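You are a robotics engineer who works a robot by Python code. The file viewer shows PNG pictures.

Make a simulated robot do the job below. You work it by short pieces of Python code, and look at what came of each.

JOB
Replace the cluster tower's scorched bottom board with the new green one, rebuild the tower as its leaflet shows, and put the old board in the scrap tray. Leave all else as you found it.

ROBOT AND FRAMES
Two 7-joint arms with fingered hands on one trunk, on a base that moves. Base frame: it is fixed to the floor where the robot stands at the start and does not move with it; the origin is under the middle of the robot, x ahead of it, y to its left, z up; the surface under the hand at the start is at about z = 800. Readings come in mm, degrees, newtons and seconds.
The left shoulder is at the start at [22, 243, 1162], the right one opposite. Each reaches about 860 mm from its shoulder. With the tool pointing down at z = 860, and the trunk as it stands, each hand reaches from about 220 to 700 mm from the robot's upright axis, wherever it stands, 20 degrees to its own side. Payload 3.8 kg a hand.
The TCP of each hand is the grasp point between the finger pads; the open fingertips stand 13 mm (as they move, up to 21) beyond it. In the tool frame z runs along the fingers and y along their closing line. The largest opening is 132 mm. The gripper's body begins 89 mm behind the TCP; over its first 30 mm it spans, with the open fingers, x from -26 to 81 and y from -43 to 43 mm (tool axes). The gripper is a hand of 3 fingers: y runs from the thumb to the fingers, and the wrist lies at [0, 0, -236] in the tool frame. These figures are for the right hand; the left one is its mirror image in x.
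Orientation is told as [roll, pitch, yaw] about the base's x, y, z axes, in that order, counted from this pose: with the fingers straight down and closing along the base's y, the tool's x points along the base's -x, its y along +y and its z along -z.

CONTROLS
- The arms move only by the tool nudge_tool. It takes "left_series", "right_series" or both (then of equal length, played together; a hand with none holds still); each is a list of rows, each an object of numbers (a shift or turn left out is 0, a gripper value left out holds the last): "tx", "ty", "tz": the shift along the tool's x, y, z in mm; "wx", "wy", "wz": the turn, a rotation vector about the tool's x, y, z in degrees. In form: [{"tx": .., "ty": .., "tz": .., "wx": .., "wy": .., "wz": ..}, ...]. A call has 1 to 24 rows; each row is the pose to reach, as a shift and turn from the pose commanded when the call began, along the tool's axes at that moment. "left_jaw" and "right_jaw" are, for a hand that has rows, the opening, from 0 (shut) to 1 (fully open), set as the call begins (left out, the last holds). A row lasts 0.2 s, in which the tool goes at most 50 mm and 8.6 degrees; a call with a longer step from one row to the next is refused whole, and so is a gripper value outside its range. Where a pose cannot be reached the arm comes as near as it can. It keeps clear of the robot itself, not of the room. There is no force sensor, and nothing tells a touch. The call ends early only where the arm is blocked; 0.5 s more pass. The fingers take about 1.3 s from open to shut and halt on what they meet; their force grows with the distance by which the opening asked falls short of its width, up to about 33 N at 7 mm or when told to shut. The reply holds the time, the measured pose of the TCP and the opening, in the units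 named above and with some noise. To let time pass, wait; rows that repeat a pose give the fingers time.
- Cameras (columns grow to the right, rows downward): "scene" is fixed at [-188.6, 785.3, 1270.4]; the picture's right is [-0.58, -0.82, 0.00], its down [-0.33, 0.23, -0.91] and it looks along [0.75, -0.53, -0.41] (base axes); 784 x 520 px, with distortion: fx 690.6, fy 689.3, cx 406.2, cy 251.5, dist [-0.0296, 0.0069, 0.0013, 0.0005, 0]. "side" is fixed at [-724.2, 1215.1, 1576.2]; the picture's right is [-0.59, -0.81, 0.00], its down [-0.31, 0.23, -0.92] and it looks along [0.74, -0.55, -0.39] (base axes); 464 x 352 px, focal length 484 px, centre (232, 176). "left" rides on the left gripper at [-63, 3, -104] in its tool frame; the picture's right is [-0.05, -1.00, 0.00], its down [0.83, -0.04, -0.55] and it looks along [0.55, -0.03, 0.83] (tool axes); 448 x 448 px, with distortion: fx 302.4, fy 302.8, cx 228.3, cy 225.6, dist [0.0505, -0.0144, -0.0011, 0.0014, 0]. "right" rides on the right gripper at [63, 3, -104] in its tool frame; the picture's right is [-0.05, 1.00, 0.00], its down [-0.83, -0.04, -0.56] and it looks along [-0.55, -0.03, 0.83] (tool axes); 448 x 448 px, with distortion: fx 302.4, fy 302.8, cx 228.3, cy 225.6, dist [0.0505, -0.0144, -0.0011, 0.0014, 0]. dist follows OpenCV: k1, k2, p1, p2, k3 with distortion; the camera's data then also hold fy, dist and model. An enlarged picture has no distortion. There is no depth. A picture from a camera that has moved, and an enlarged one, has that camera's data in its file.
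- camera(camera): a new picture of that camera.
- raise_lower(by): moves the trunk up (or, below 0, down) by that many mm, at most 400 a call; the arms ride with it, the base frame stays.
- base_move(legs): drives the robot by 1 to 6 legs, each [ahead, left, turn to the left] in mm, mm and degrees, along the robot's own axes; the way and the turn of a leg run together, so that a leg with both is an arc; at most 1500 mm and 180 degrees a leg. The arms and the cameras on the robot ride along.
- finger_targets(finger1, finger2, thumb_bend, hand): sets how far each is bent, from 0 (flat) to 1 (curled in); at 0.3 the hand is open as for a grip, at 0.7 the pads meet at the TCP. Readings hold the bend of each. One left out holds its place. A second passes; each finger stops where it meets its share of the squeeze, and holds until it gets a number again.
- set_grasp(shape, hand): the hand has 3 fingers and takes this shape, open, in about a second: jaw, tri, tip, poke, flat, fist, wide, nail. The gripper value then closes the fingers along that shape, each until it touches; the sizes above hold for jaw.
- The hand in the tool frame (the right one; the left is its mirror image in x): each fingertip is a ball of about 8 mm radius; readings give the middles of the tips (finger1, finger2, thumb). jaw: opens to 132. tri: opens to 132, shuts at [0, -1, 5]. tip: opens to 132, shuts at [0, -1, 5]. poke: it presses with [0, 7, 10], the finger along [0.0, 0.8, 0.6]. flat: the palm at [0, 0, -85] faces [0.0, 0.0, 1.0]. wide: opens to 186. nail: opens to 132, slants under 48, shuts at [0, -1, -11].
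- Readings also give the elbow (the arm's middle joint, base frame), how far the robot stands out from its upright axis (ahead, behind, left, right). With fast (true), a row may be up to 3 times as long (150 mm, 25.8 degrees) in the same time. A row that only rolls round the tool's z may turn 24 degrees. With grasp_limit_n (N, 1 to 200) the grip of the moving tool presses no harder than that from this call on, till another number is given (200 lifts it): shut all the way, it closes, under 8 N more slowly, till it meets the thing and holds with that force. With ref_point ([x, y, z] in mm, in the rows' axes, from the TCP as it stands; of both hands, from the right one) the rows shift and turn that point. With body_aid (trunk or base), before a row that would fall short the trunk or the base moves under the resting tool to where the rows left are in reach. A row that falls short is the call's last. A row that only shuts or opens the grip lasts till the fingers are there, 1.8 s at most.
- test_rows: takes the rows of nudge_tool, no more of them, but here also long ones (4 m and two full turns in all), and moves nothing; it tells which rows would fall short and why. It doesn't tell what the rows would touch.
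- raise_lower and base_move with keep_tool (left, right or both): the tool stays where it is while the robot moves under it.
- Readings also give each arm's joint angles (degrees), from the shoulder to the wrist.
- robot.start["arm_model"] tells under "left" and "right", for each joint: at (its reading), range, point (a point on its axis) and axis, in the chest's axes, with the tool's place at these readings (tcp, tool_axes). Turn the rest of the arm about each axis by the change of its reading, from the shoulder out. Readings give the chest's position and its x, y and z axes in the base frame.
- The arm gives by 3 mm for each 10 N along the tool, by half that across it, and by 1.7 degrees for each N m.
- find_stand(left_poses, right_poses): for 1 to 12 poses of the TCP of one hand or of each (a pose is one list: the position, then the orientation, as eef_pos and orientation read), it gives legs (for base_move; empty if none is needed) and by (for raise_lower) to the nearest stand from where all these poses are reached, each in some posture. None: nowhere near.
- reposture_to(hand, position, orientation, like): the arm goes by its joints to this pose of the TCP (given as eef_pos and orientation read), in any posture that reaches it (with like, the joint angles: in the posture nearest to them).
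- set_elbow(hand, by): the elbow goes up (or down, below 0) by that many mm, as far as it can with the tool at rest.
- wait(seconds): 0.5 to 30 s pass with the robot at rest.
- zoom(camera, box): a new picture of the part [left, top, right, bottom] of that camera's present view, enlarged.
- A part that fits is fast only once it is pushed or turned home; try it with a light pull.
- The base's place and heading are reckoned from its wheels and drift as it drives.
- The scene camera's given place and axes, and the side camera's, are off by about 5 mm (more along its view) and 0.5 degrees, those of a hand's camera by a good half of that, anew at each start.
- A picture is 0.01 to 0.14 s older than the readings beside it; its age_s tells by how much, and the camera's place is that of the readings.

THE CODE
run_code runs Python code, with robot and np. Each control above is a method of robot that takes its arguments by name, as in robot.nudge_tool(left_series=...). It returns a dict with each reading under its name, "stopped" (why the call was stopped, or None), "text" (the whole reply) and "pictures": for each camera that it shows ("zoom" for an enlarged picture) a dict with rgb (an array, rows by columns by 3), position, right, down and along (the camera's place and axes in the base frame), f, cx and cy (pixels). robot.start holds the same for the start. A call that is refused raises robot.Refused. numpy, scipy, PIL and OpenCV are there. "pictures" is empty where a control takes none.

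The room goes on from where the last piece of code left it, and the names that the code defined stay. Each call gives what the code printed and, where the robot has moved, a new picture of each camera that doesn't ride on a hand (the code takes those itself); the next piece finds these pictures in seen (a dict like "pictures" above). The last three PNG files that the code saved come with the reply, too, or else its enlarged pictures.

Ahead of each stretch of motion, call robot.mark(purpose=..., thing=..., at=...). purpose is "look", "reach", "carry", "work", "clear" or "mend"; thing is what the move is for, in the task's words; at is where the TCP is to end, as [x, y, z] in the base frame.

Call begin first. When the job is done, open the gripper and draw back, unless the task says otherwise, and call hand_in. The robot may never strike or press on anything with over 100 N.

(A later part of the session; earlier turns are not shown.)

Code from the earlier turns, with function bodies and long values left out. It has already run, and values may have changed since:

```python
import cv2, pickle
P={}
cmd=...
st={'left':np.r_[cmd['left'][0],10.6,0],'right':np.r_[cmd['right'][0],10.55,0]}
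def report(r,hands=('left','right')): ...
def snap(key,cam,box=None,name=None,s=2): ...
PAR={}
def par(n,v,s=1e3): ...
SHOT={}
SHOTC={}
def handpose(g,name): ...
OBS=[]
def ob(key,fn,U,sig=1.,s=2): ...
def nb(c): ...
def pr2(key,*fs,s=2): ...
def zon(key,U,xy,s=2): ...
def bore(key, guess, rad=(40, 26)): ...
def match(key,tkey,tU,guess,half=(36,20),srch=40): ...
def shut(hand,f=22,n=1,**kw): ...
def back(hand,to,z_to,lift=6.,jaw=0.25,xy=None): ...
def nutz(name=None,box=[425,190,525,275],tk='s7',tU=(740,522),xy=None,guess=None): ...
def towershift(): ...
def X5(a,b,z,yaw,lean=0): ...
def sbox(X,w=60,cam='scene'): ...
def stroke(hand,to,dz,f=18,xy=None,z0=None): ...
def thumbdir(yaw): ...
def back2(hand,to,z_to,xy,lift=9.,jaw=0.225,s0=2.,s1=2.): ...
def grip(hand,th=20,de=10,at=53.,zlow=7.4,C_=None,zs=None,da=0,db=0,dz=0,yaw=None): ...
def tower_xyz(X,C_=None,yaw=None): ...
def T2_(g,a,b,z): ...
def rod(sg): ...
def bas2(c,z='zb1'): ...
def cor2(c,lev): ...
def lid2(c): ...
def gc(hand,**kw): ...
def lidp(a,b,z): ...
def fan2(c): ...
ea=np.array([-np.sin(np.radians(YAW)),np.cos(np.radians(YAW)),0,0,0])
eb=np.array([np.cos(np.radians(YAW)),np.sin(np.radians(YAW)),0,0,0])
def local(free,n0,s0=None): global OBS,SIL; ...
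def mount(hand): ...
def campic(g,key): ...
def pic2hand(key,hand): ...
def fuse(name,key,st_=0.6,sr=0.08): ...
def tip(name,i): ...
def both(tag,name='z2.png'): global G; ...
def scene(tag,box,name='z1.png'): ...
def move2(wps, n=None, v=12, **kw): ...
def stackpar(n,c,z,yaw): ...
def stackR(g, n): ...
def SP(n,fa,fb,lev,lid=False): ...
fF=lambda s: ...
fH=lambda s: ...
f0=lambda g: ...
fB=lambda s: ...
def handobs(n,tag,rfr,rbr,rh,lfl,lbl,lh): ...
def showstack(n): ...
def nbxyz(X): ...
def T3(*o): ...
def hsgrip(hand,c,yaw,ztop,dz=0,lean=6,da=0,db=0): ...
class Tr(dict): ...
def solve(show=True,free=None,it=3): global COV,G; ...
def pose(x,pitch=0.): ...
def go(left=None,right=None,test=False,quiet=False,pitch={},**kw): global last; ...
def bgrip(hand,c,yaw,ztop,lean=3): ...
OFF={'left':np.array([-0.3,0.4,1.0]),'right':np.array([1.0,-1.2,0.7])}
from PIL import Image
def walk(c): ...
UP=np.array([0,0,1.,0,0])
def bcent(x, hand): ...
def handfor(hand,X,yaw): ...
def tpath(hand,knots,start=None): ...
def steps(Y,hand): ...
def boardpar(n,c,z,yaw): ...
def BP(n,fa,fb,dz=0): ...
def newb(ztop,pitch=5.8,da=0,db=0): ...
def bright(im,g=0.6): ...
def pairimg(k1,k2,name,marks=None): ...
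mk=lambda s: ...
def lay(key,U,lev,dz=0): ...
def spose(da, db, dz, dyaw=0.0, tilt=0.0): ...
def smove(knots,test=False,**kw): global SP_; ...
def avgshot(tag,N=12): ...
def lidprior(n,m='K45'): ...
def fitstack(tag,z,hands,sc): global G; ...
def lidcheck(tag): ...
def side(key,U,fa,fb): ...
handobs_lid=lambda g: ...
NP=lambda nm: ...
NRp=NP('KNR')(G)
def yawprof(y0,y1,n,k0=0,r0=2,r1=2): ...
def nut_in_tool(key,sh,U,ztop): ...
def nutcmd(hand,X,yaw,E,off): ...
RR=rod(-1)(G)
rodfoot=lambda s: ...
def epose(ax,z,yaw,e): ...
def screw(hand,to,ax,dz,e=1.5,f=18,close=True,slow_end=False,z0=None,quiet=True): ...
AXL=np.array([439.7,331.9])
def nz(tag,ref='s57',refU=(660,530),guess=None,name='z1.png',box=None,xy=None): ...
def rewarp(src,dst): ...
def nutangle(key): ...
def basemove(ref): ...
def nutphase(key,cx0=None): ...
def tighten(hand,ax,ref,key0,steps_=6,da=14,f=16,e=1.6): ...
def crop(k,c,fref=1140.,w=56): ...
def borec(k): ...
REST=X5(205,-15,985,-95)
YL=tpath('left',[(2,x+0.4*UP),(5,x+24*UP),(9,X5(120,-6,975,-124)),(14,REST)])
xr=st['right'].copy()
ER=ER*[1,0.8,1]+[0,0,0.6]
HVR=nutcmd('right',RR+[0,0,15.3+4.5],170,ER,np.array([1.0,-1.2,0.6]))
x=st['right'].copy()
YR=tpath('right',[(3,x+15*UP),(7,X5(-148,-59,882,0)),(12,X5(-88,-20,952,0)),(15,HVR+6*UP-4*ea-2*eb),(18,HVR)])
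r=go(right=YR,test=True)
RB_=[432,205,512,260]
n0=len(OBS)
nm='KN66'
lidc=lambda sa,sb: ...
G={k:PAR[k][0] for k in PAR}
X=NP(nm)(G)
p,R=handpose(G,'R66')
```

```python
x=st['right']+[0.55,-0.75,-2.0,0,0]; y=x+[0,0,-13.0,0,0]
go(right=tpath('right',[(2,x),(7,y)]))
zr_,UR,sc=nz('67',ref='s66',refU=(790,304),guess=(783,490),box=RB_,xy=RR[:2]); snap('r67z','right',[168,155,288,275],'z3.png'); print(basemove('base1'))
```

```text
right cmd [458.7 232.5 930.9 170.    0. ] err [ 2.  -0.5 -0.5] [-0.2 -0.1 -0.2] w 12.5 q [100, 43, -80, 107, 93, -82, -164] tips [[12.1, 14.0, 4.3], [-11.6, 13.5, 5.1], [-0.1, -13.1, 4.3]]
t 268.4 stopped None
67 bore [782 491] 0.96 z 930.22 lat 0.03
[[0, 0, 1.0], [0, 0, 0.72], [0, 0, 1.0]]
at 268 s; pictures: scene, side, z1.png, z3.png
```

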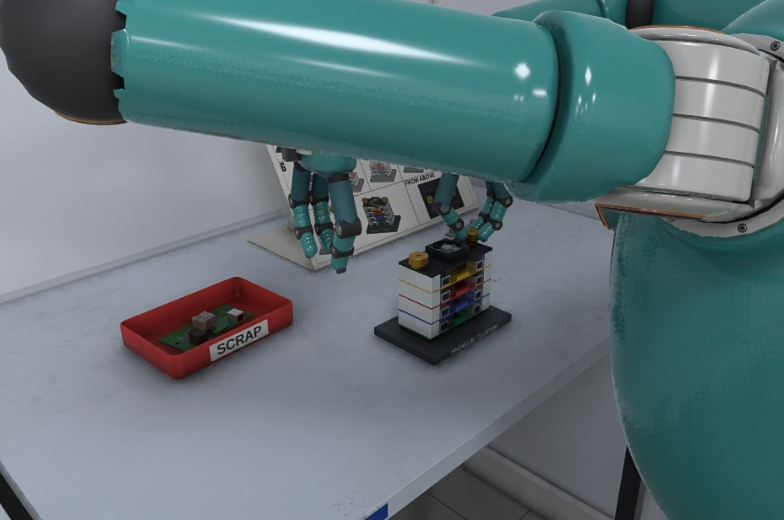

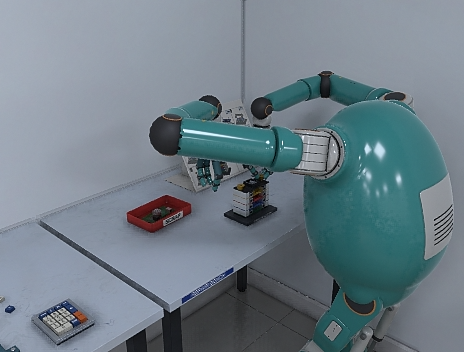

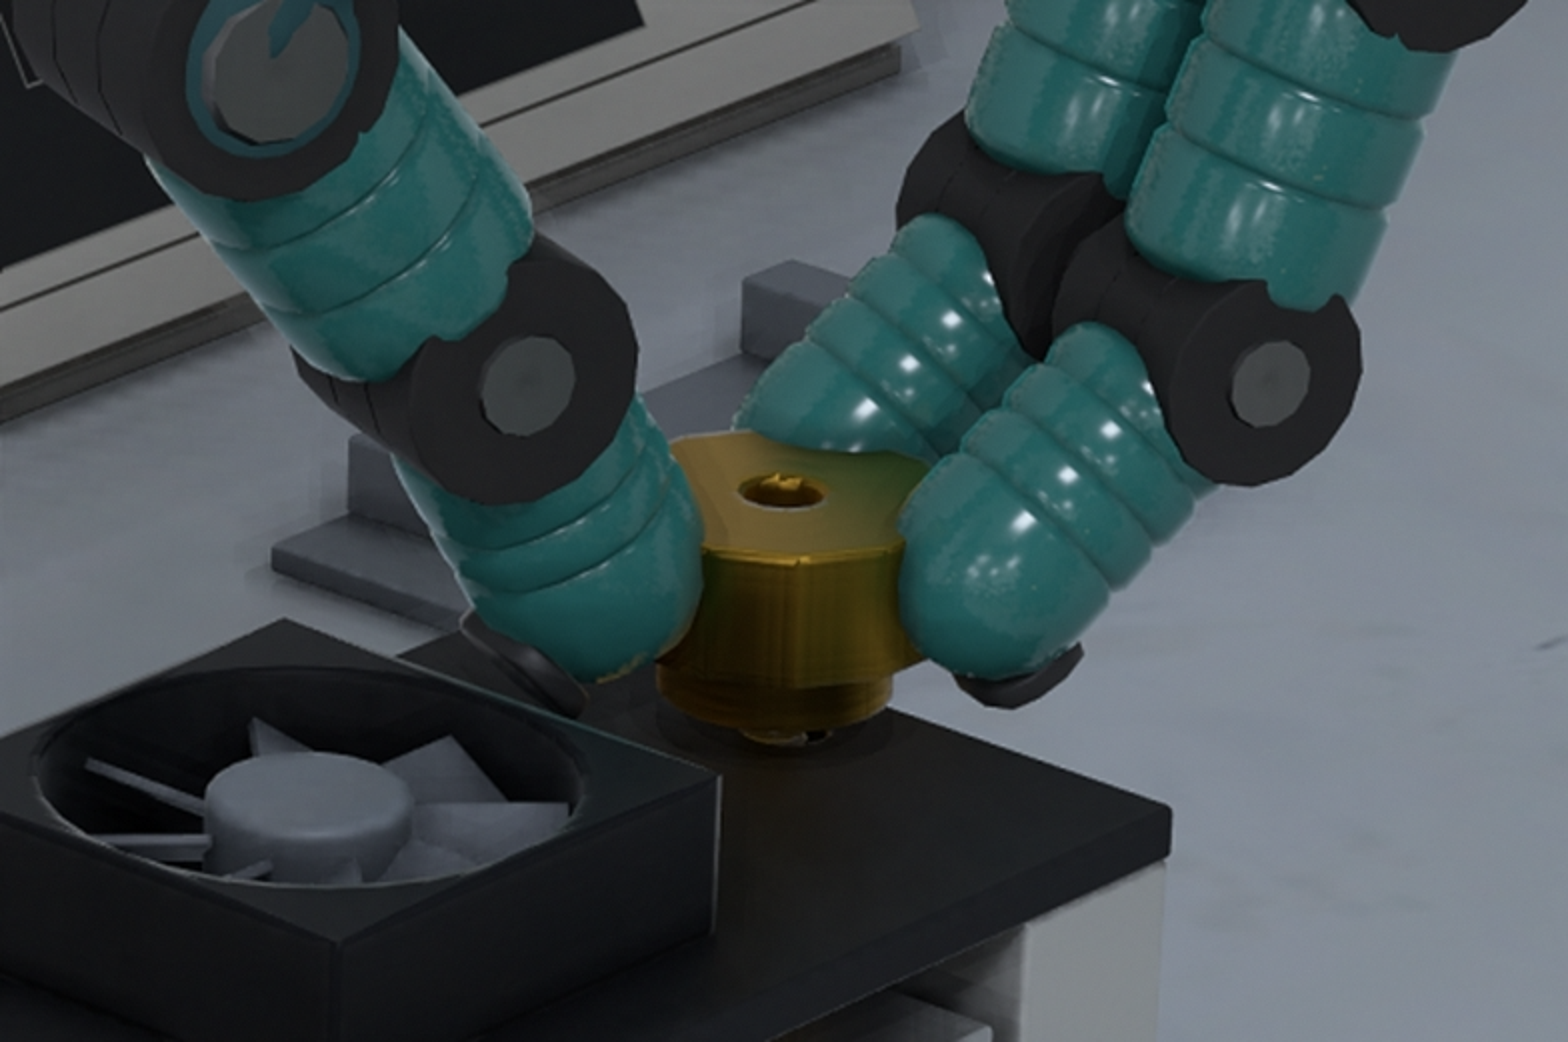

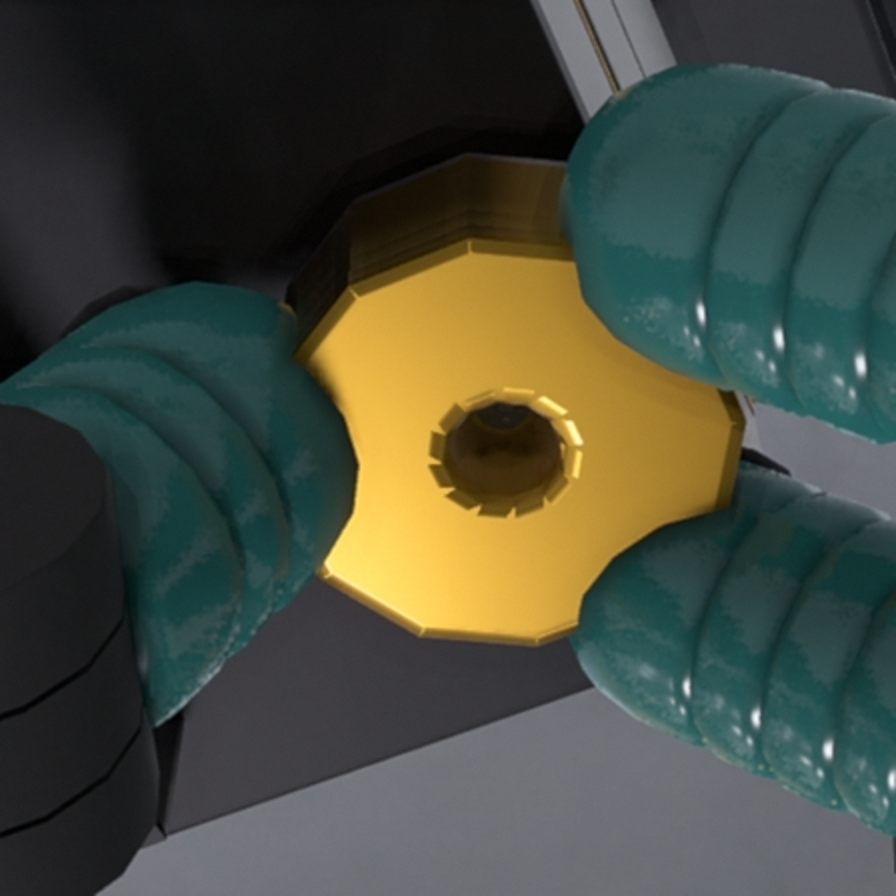

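```python
AXR=np.array([458.2,230.3])
x=st['right'].copy()
rt=go(right=[epose(AXR,929.8,a,2.2) for a in(90,10,-70,-140,-154)],test=True)
LO=-154 if 'every row is in reach' in rt['text'] else -142
robot.mark(purpose='work',thing='right brass nut',at=[AXR[0],AXR[1],927.])
zn=zr_
for i in range(2):
    r=screw('right',LO,AXR,-1.2 if i==0 else -0.85,e=2.2,f=16,close=i>0); j=r['right_joint angles'][6]
    if r['stopped']: break
    r=back2('right',170,zn-0.72+0.1,AXR,lift=7.5,s0=2.2,s1=2.0)
    z,UR,sc=nz(f'68{i}',ref='s67',refU=(782,491),guess=UR+[0,10],box=RB_,xy=RR[:2]); d=zn-z; zn=z; print('   down',round(d,2),basemove('base1'),j,r['clock'],r['stopped'])
    if abs(d-0.72)>0.22 or sc<0.7 or r['stopped']: break
snap('r68z','right',[168,155,288,275],'z3.png'); report(r,['right'])
```

```text
5 rows: right hand would fall short: row 3, 4, 5 (row 3: joint 7 at its end (1 is at the shoulder); short by 1.0 mm and 111.0 degrees; another posture of the arm reaches the last pose; with body_aid the robot looks for a place from which the rows are in reach)
right fingertips at the last pose, as now bent (base frame): [[475.0, 224.0, 925.0], [453.0, 214.0, 925.0], [452.0, 243.0, 926.0]]
680 bore [782 500] 0.81 z 929.53 lat 0.0
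   down 0.69 [[0, 0, 1.0], [0, 0, 0.76], [0, 0, 1.0]] 147.8 277.1 None
681 bore [779 509] 0.86 z 928.83 lat 0.19
   down 0.7 [[0, 0, 1.0], [0, 0, 0.75], [0, 0, 1.0]] 148.1 287.3 None
right cmd [458.5 232.3 928.9 170.    0. ] err [-0.6 -1.8 -0.8] [-0.1  0.  -0.2] w 29.7 q [98, 43, -78, 108, 92, -84, -164] tips [[12.7, 23.3, 5.2], [-11.8, 22.9, 5.1], [0.0, -23.1, 4.3]]
t 287.3 stopped None
at 287 s; pictures: scene, side, z1.png, z3.png
```

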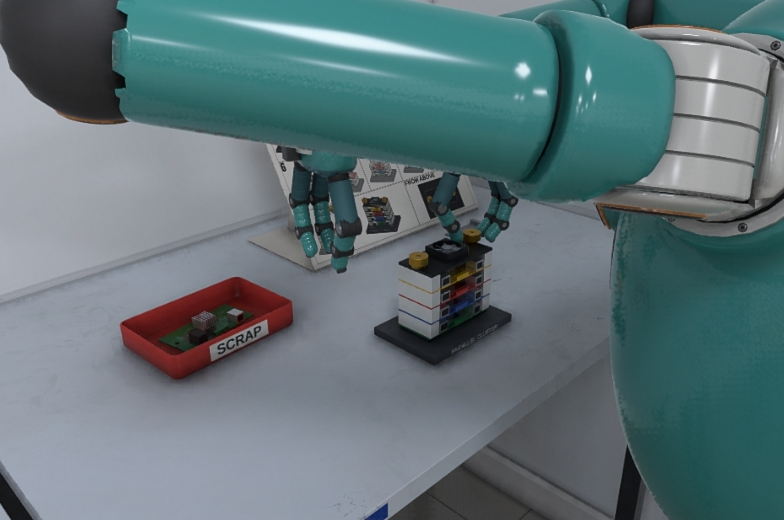

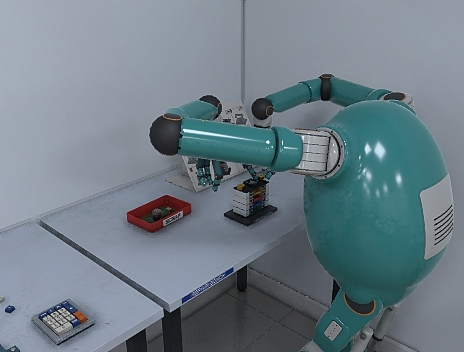

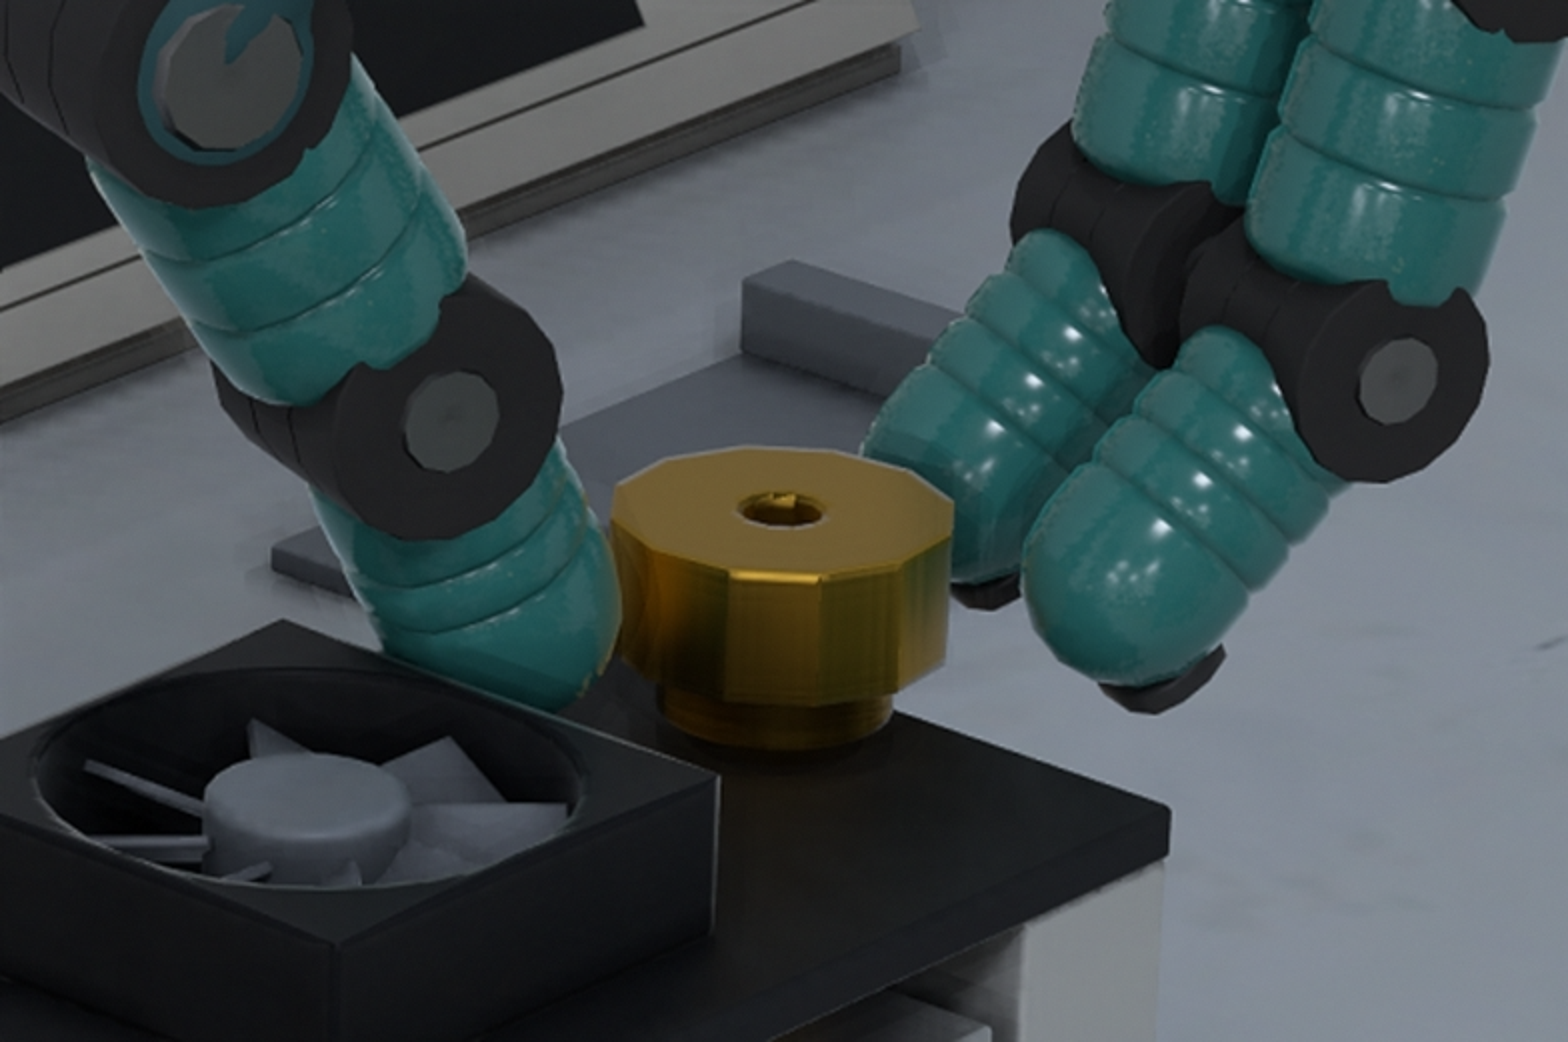

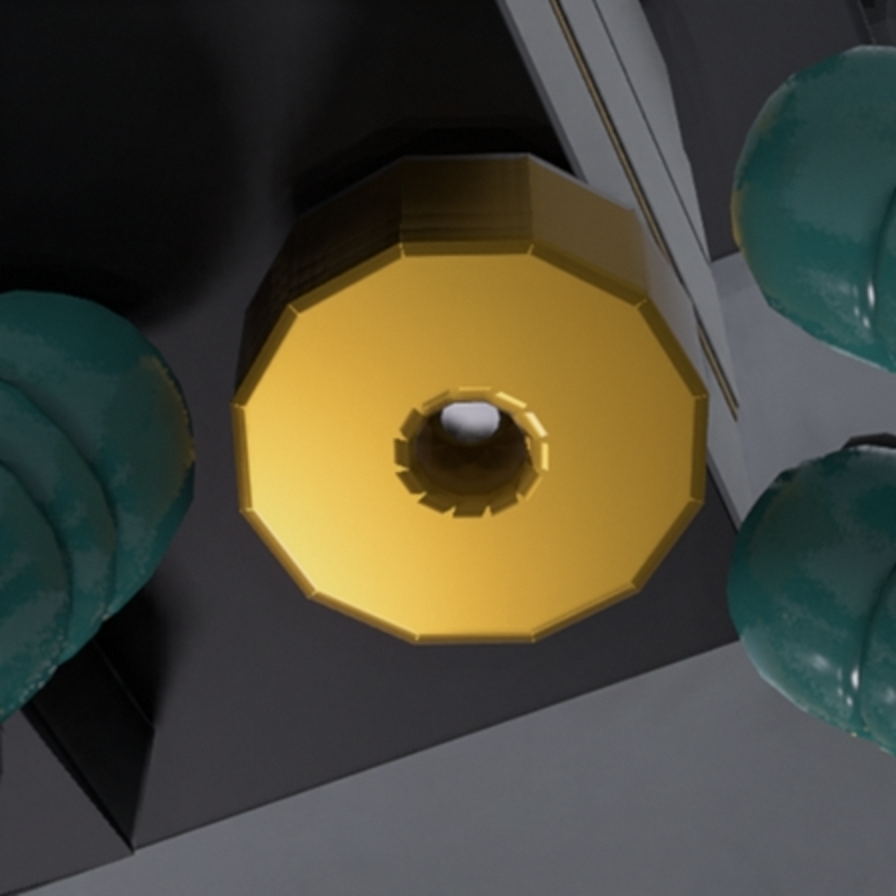

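```python
for i in range(2,4):
    r=screw('right',-155,AXR,-0.85,e=2.0,f=16); j=r['right_joint angles'][6]
    if r['stopped']: break
    r=back2('right',156,zn-0.72+0.1,AXR,lift=8,s0=1.0,s1=1.2)
    z,UR,sc=nz(f'68{i}',ref='s681',refU=(779,509),guess=UR+[0,10],box=RB_,xy=RR[:2]); d=zn-z; zn=z; print('   down',round(d,2),basemove('base1'),j,r['clock'],r['stopped'])
    if abs(d-0.72)>0.22 or sc<0.7 or r['stopped']: break
snap('r69z','right',[168,155,288,275],'z3.png'); report(r,['right'])
```

```text
682 bore [778 518] 0.97 z 928.14 lat 0.23
   down 0.69 [[0, 0, 1.0], [0, 0, 0.73], [0, 0, 1.0]] 160.9 296.2 None
683 bore [780 528] 0.94 z 927.38 lat 0.06
   down 0.76 [[0, 0, 1.0], [0, 0, 0.72], [0, 0, 1.0]] 161.3 305.7 None
right cmd [458.7 231.4 927.5 156.    0. ] err [ 0.9 -2.  -0.5] [-0.1  0.  -0.1] w 29.6 q [97, 43, -77, 108, 91, -85, -150] tips [[12.1, 23.4, 5.5], [-12.3, 22.0, 5.0], [0.2, -23.3, 3.4]]
t 305.7 stopped None
at 306 s; pictures: scene, side, z1.png, z3.png
```

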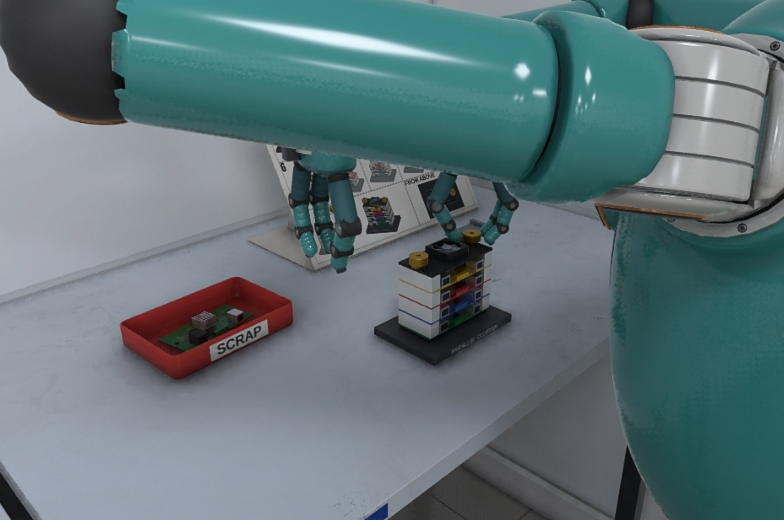

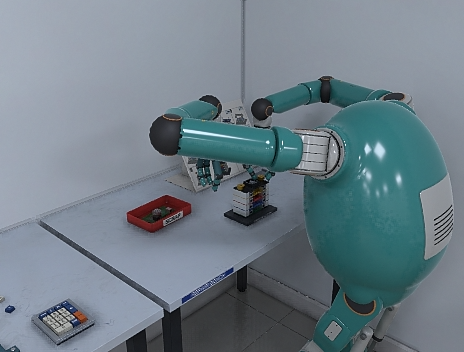

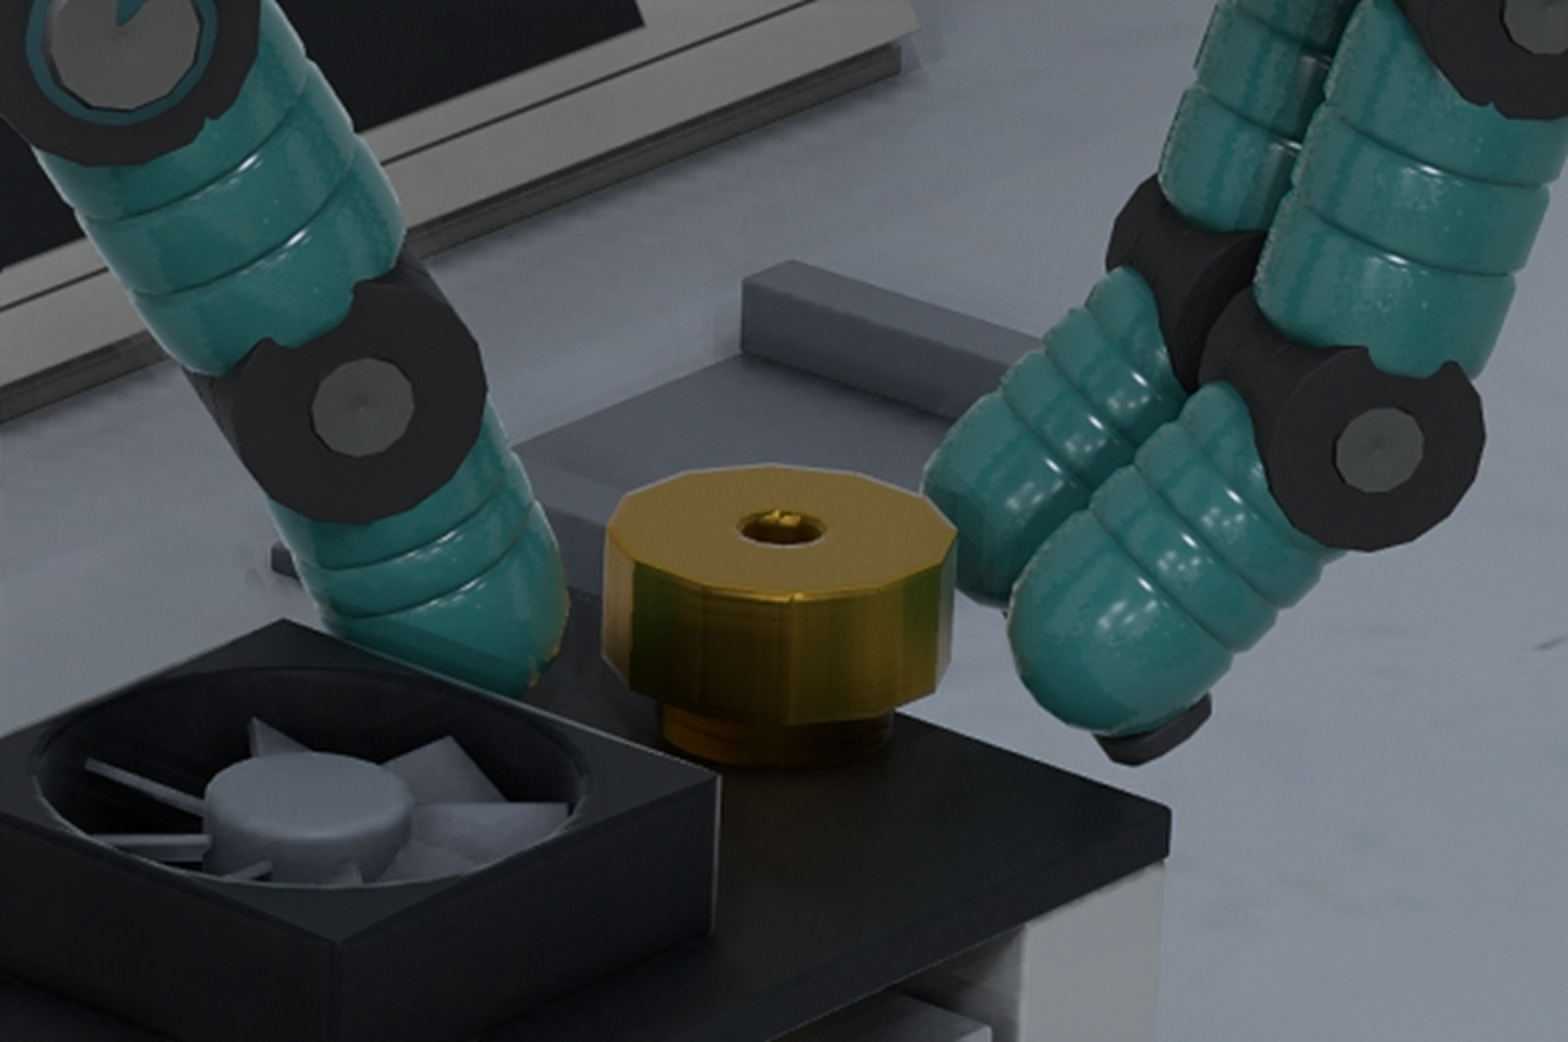

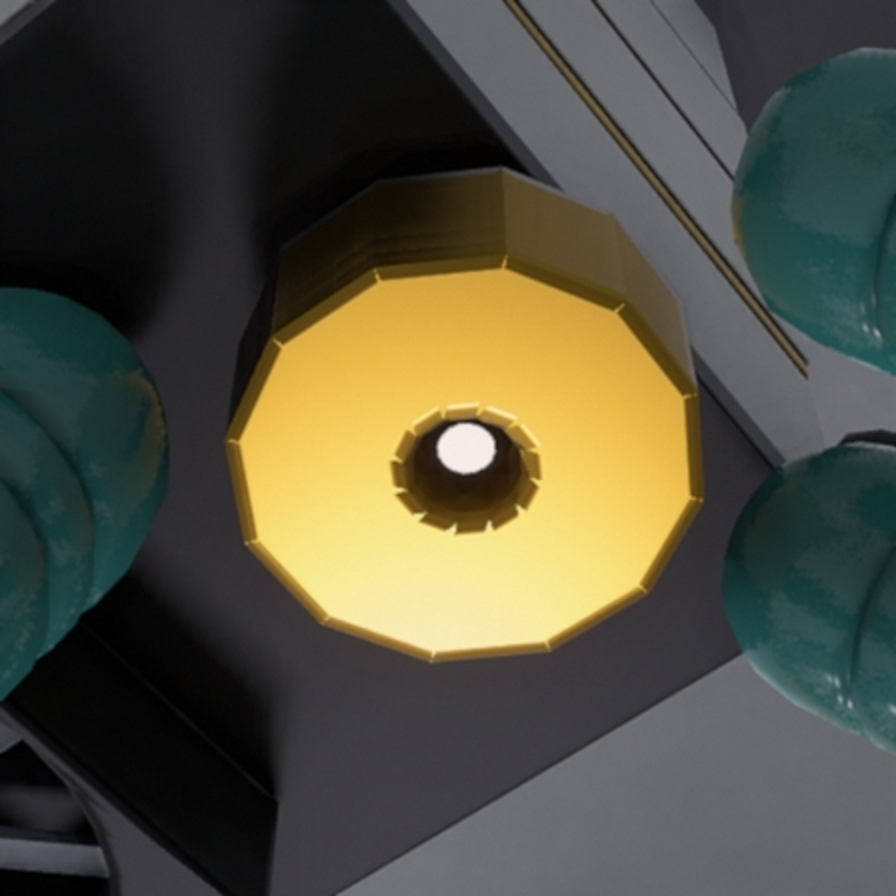

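```python
r=screw('right',-142,AXR,-0.7,e=2.0,f=16,quiet=False)
snap('r70z','right',[168,155,288,275]); print(basemove('base1')); scene('70',RB_)
print([(match('s70','s683',u,u,half=(30,30),srch=20)[0]-u).tolist() for u in[(1165,830),(340,945)]])
ks=['r5','r69z','r70z','ltz']; T=[crop(k,borec(k)) for k in ks]
Image.fromarray(np.vstack([np.hstack(T),np.hstack([cv2.resize(bright(P[k]['rgb']),(448,448)) for k in ks])])).save('z2.png')
```

```text
right cmd [ 457.   231.9  926.8 -142.     0. ] err [ 0.5 -0.4  1. ] [-0.2 -0.1  0.1] w 15.3 q [99, 43, -79, 108, 92, -83, 148] tips [[11.9, 14.8, 4.7], [-12.0, 14.8, 5.1], [-0.1, -15.9, 4.6]]
t 310.3 stopped None
[[0, 0, 1.0], [0, 0, 0.72], [0, 0, 1.0]]
[[1, 4], [0, 2]]
at 310 s; pictures: scene, side, z1.png, z2.png
```

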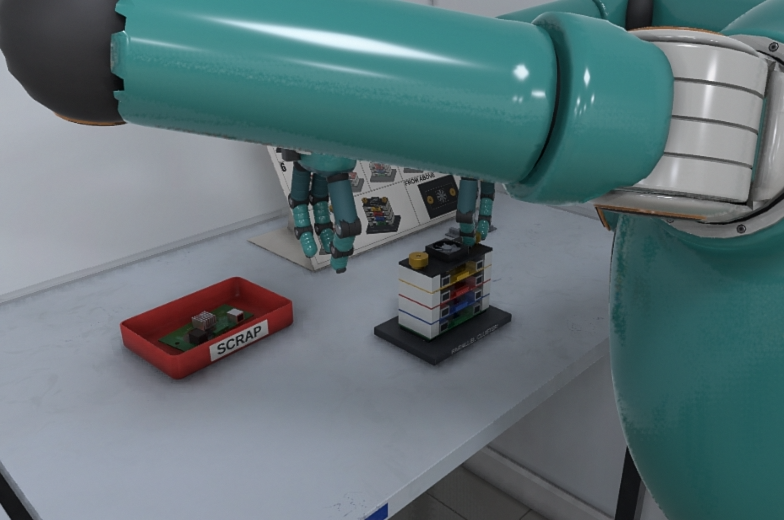

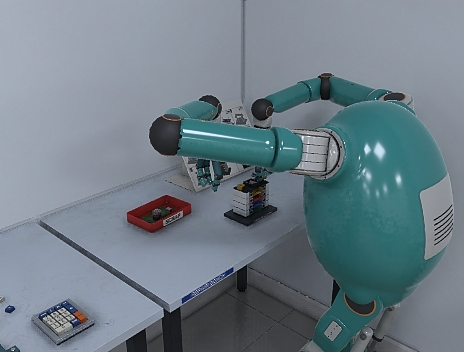

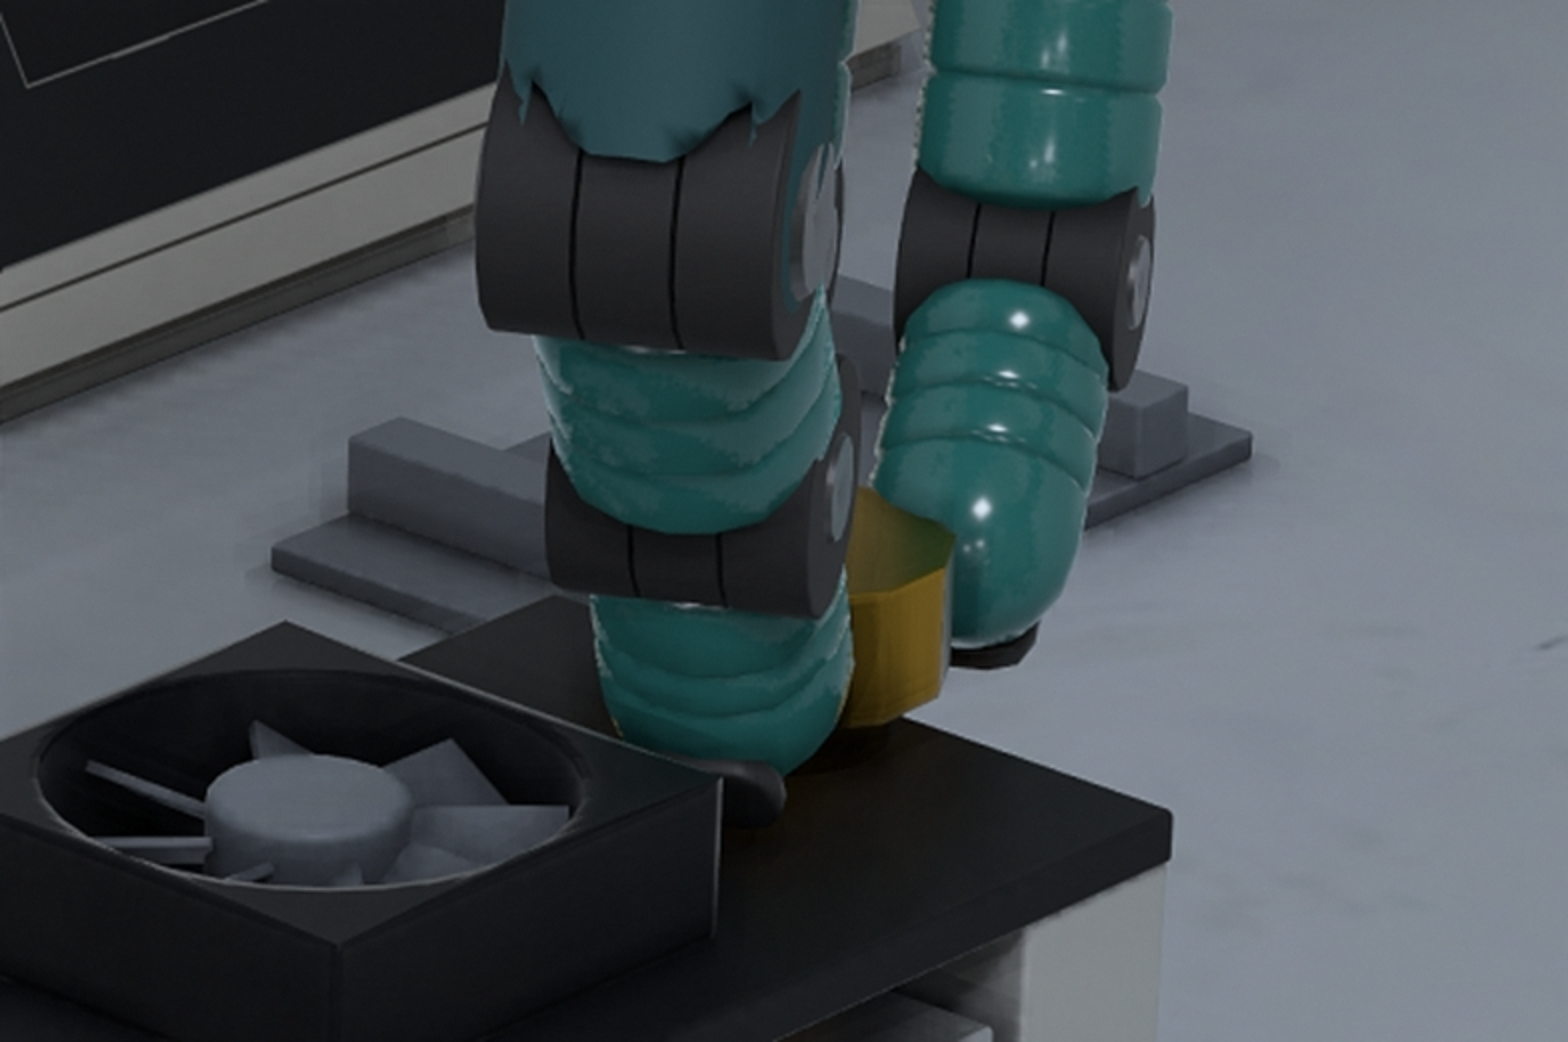

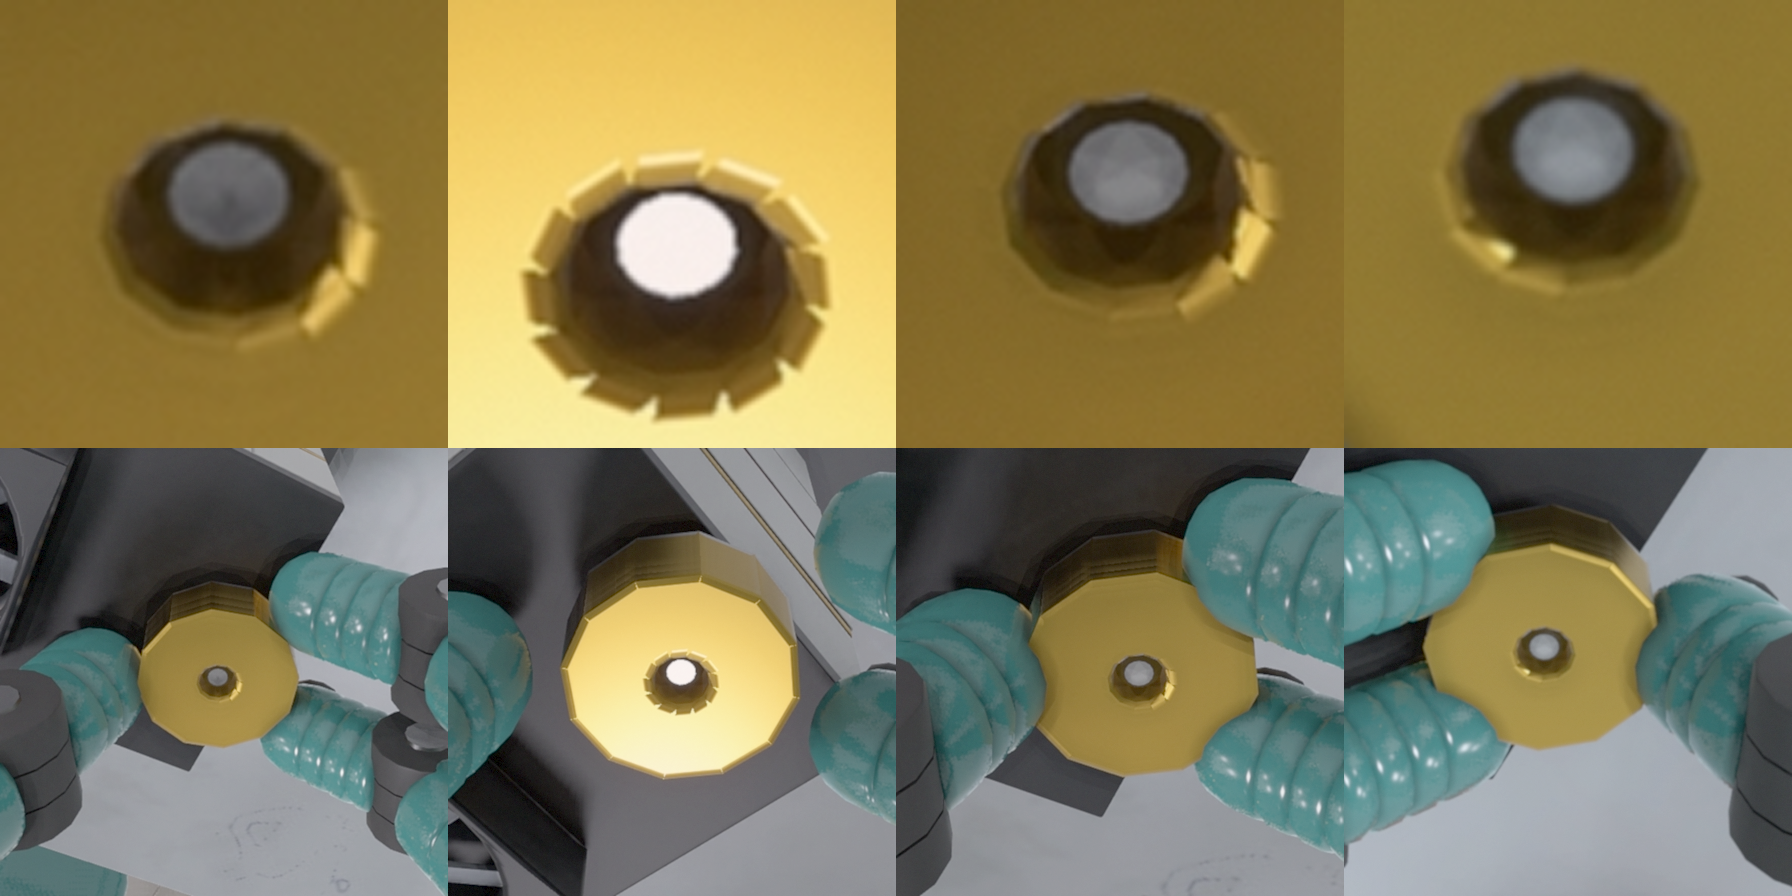

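```python
x=st['right'].copy(); x[:2]=AXR+1.0*thumbdir(x[3])
RESTR=X5(-205,-15,985,-95)
robot.mark(purpose='clear',thing='right brass nut',at=RESTR[:3].tolist())
go(right=[x+0.3*UP,x+1.0*UP,x+8*UP,x+22*UP+[0,0,0,2,0],x+38*UP-8*ea+[0,0,0,7,0]],right_jaw=0.225,quiet=True)
YR=tpath('right',[(9,RESTR)]); print(steps(YR,'right'))
go(right=YR,left=[st['left']],right_jaw=0.8,left_jaw=0.8)
scene('71',[365,215,525,372],'z1.png')
z,UR,sc=nz('71R',ref='s683',refU=(780,528),guess=(780,535),box=RB_,xy=RR[:2],name=None); z,UB,sc=nz('71L',ref='s59',refU=(659,540),guess=(660,578),name=None); print(basemove('base1'))
scene('71t',[110,150,500,400],'z3.png')
```

```text
([5.0, 14.0, 20.0, 23.0, 25.0, 23.0, 20.0, 14.0, 5.0], np.float64(6.6))
left cmd [396.6 479.5 985.  -95.    0. ] err [0.4 0.  1.3] [-0.1  0.2 -0.1] w 104.2 q [94, 77, -72, 123, -80, 86, -129] tips [[-12.1, 60.1, 3.9], [12.3, 60.7, 5.5], [-0.2, -60.9, 5.0]]
right cmd [473.2  76.7 985.  -95.    0. ] err [ 0.9 -1.   1.8] [ 0.1 -0.  -0.2] w 104.4 q [95, 72, -71, 122, 99, -87, 87] tips [[11.9, 59.3, 6.2], [-12.0, 59.9, 5.0], [-0.2, -62.7, 3.9]]
t 313.8 stopped None
71R bore [778 534] 0.97 z 926.91 lat 0.18
71L bore [658 576] 0.93 z 926.85 lat 0.21
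[[0, 0, 1.0], [0, 0, 0.72], [0, 0, 1.0]]
at 314 s; pictures: scene, side, z1.png, z3.png
```

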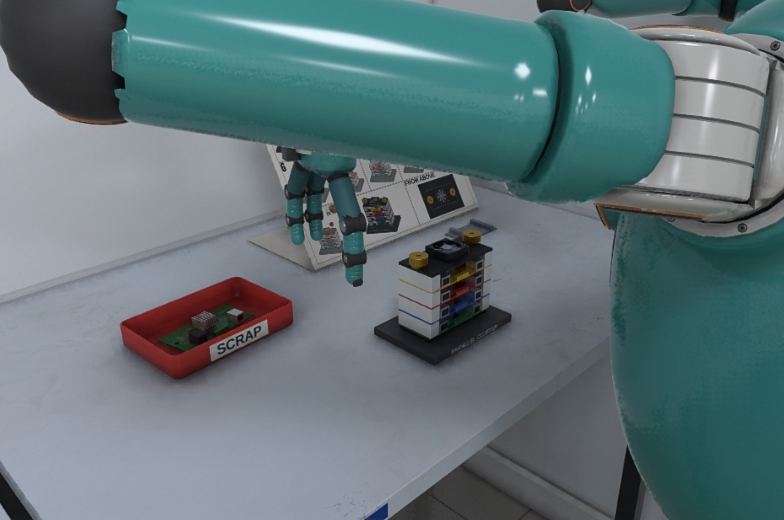

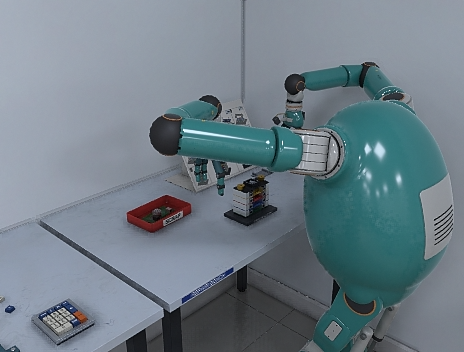

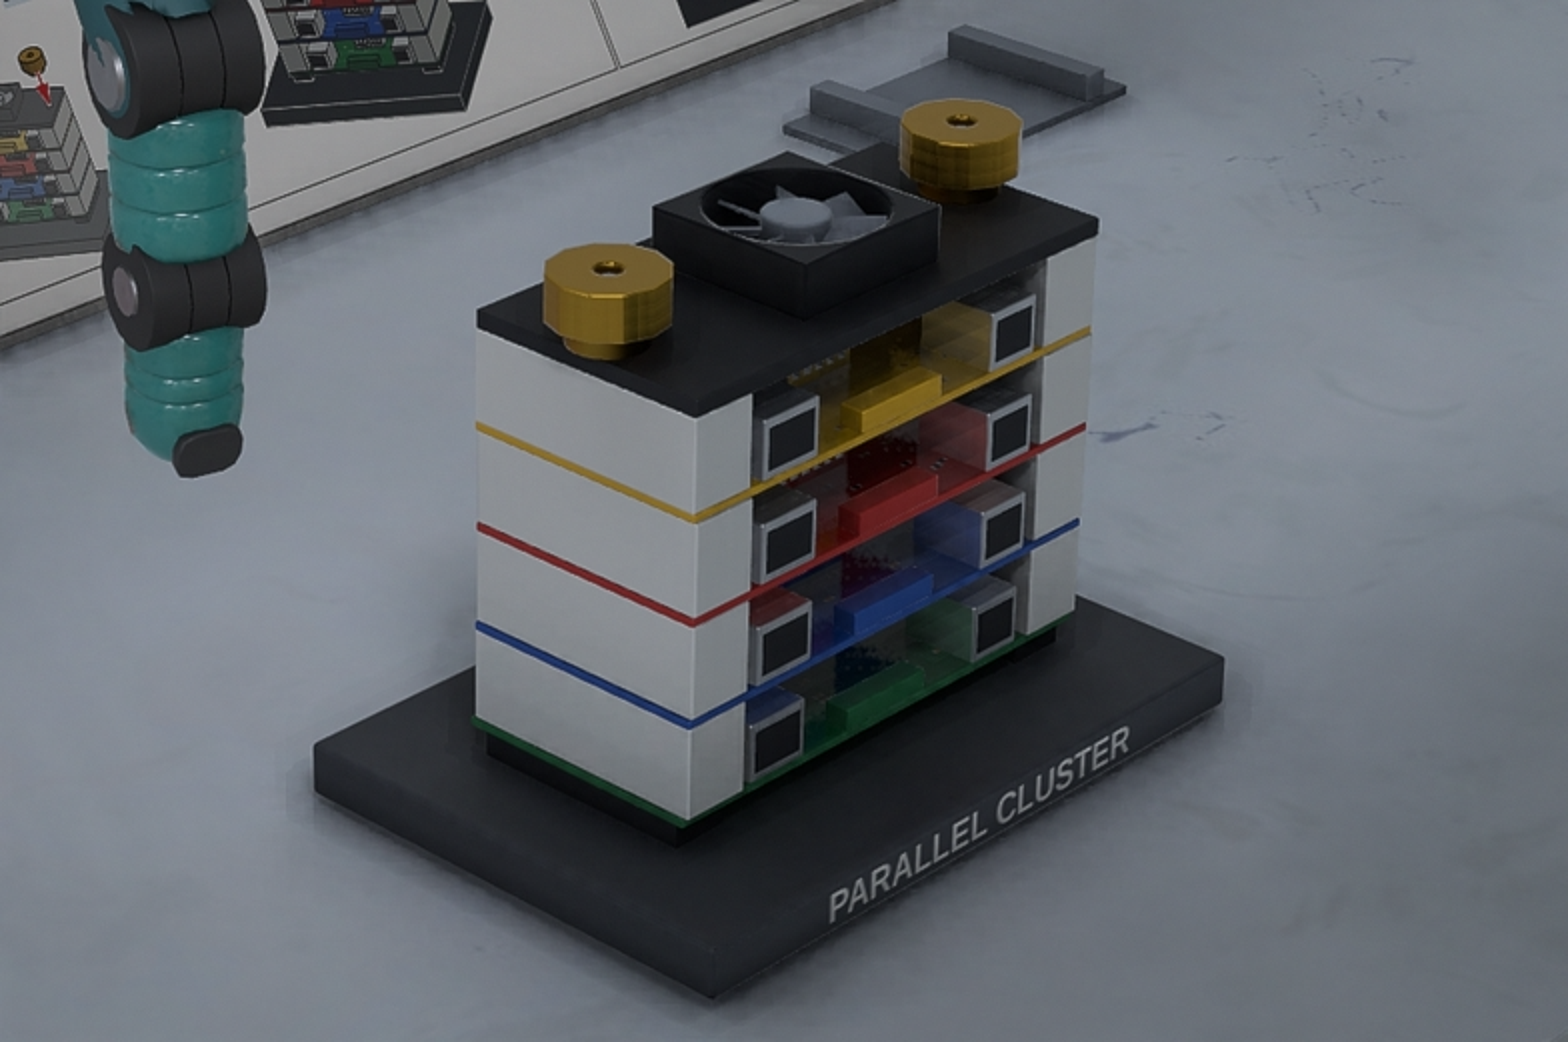

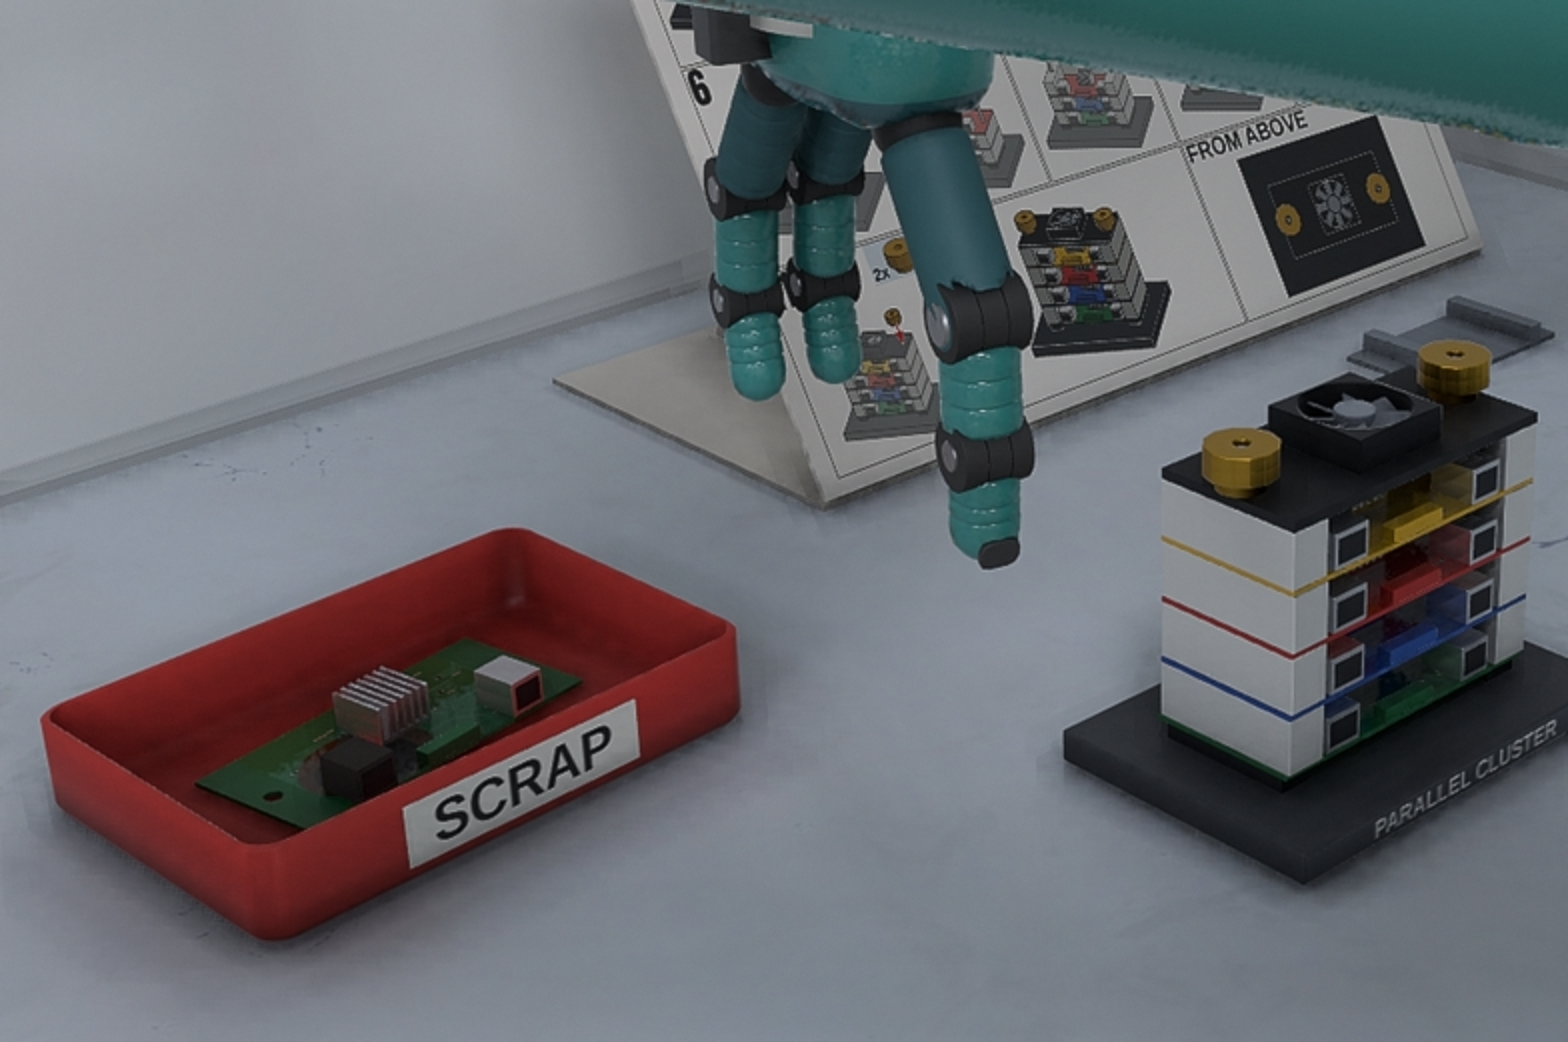

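```python
A_=robot.start['pictures']['scene']['rgb']; B_=robot.camera(camera='scene')['pictures']['scene']['rgb']
S_=robot.start['pictures']['side']['rgb']; S2=robot.camera(camera='side')['pictures']['side']['rgb']
top=np.hstack([A_,B_]); bot=np.hstack([cv2.resize(S_,(784,595)),cv2.resize(S2,(784,595))])
Image.fromarray(np.vstack([top,bot])).save('z1.png')
```

```text
at 314 s; pictures: z1.png
```

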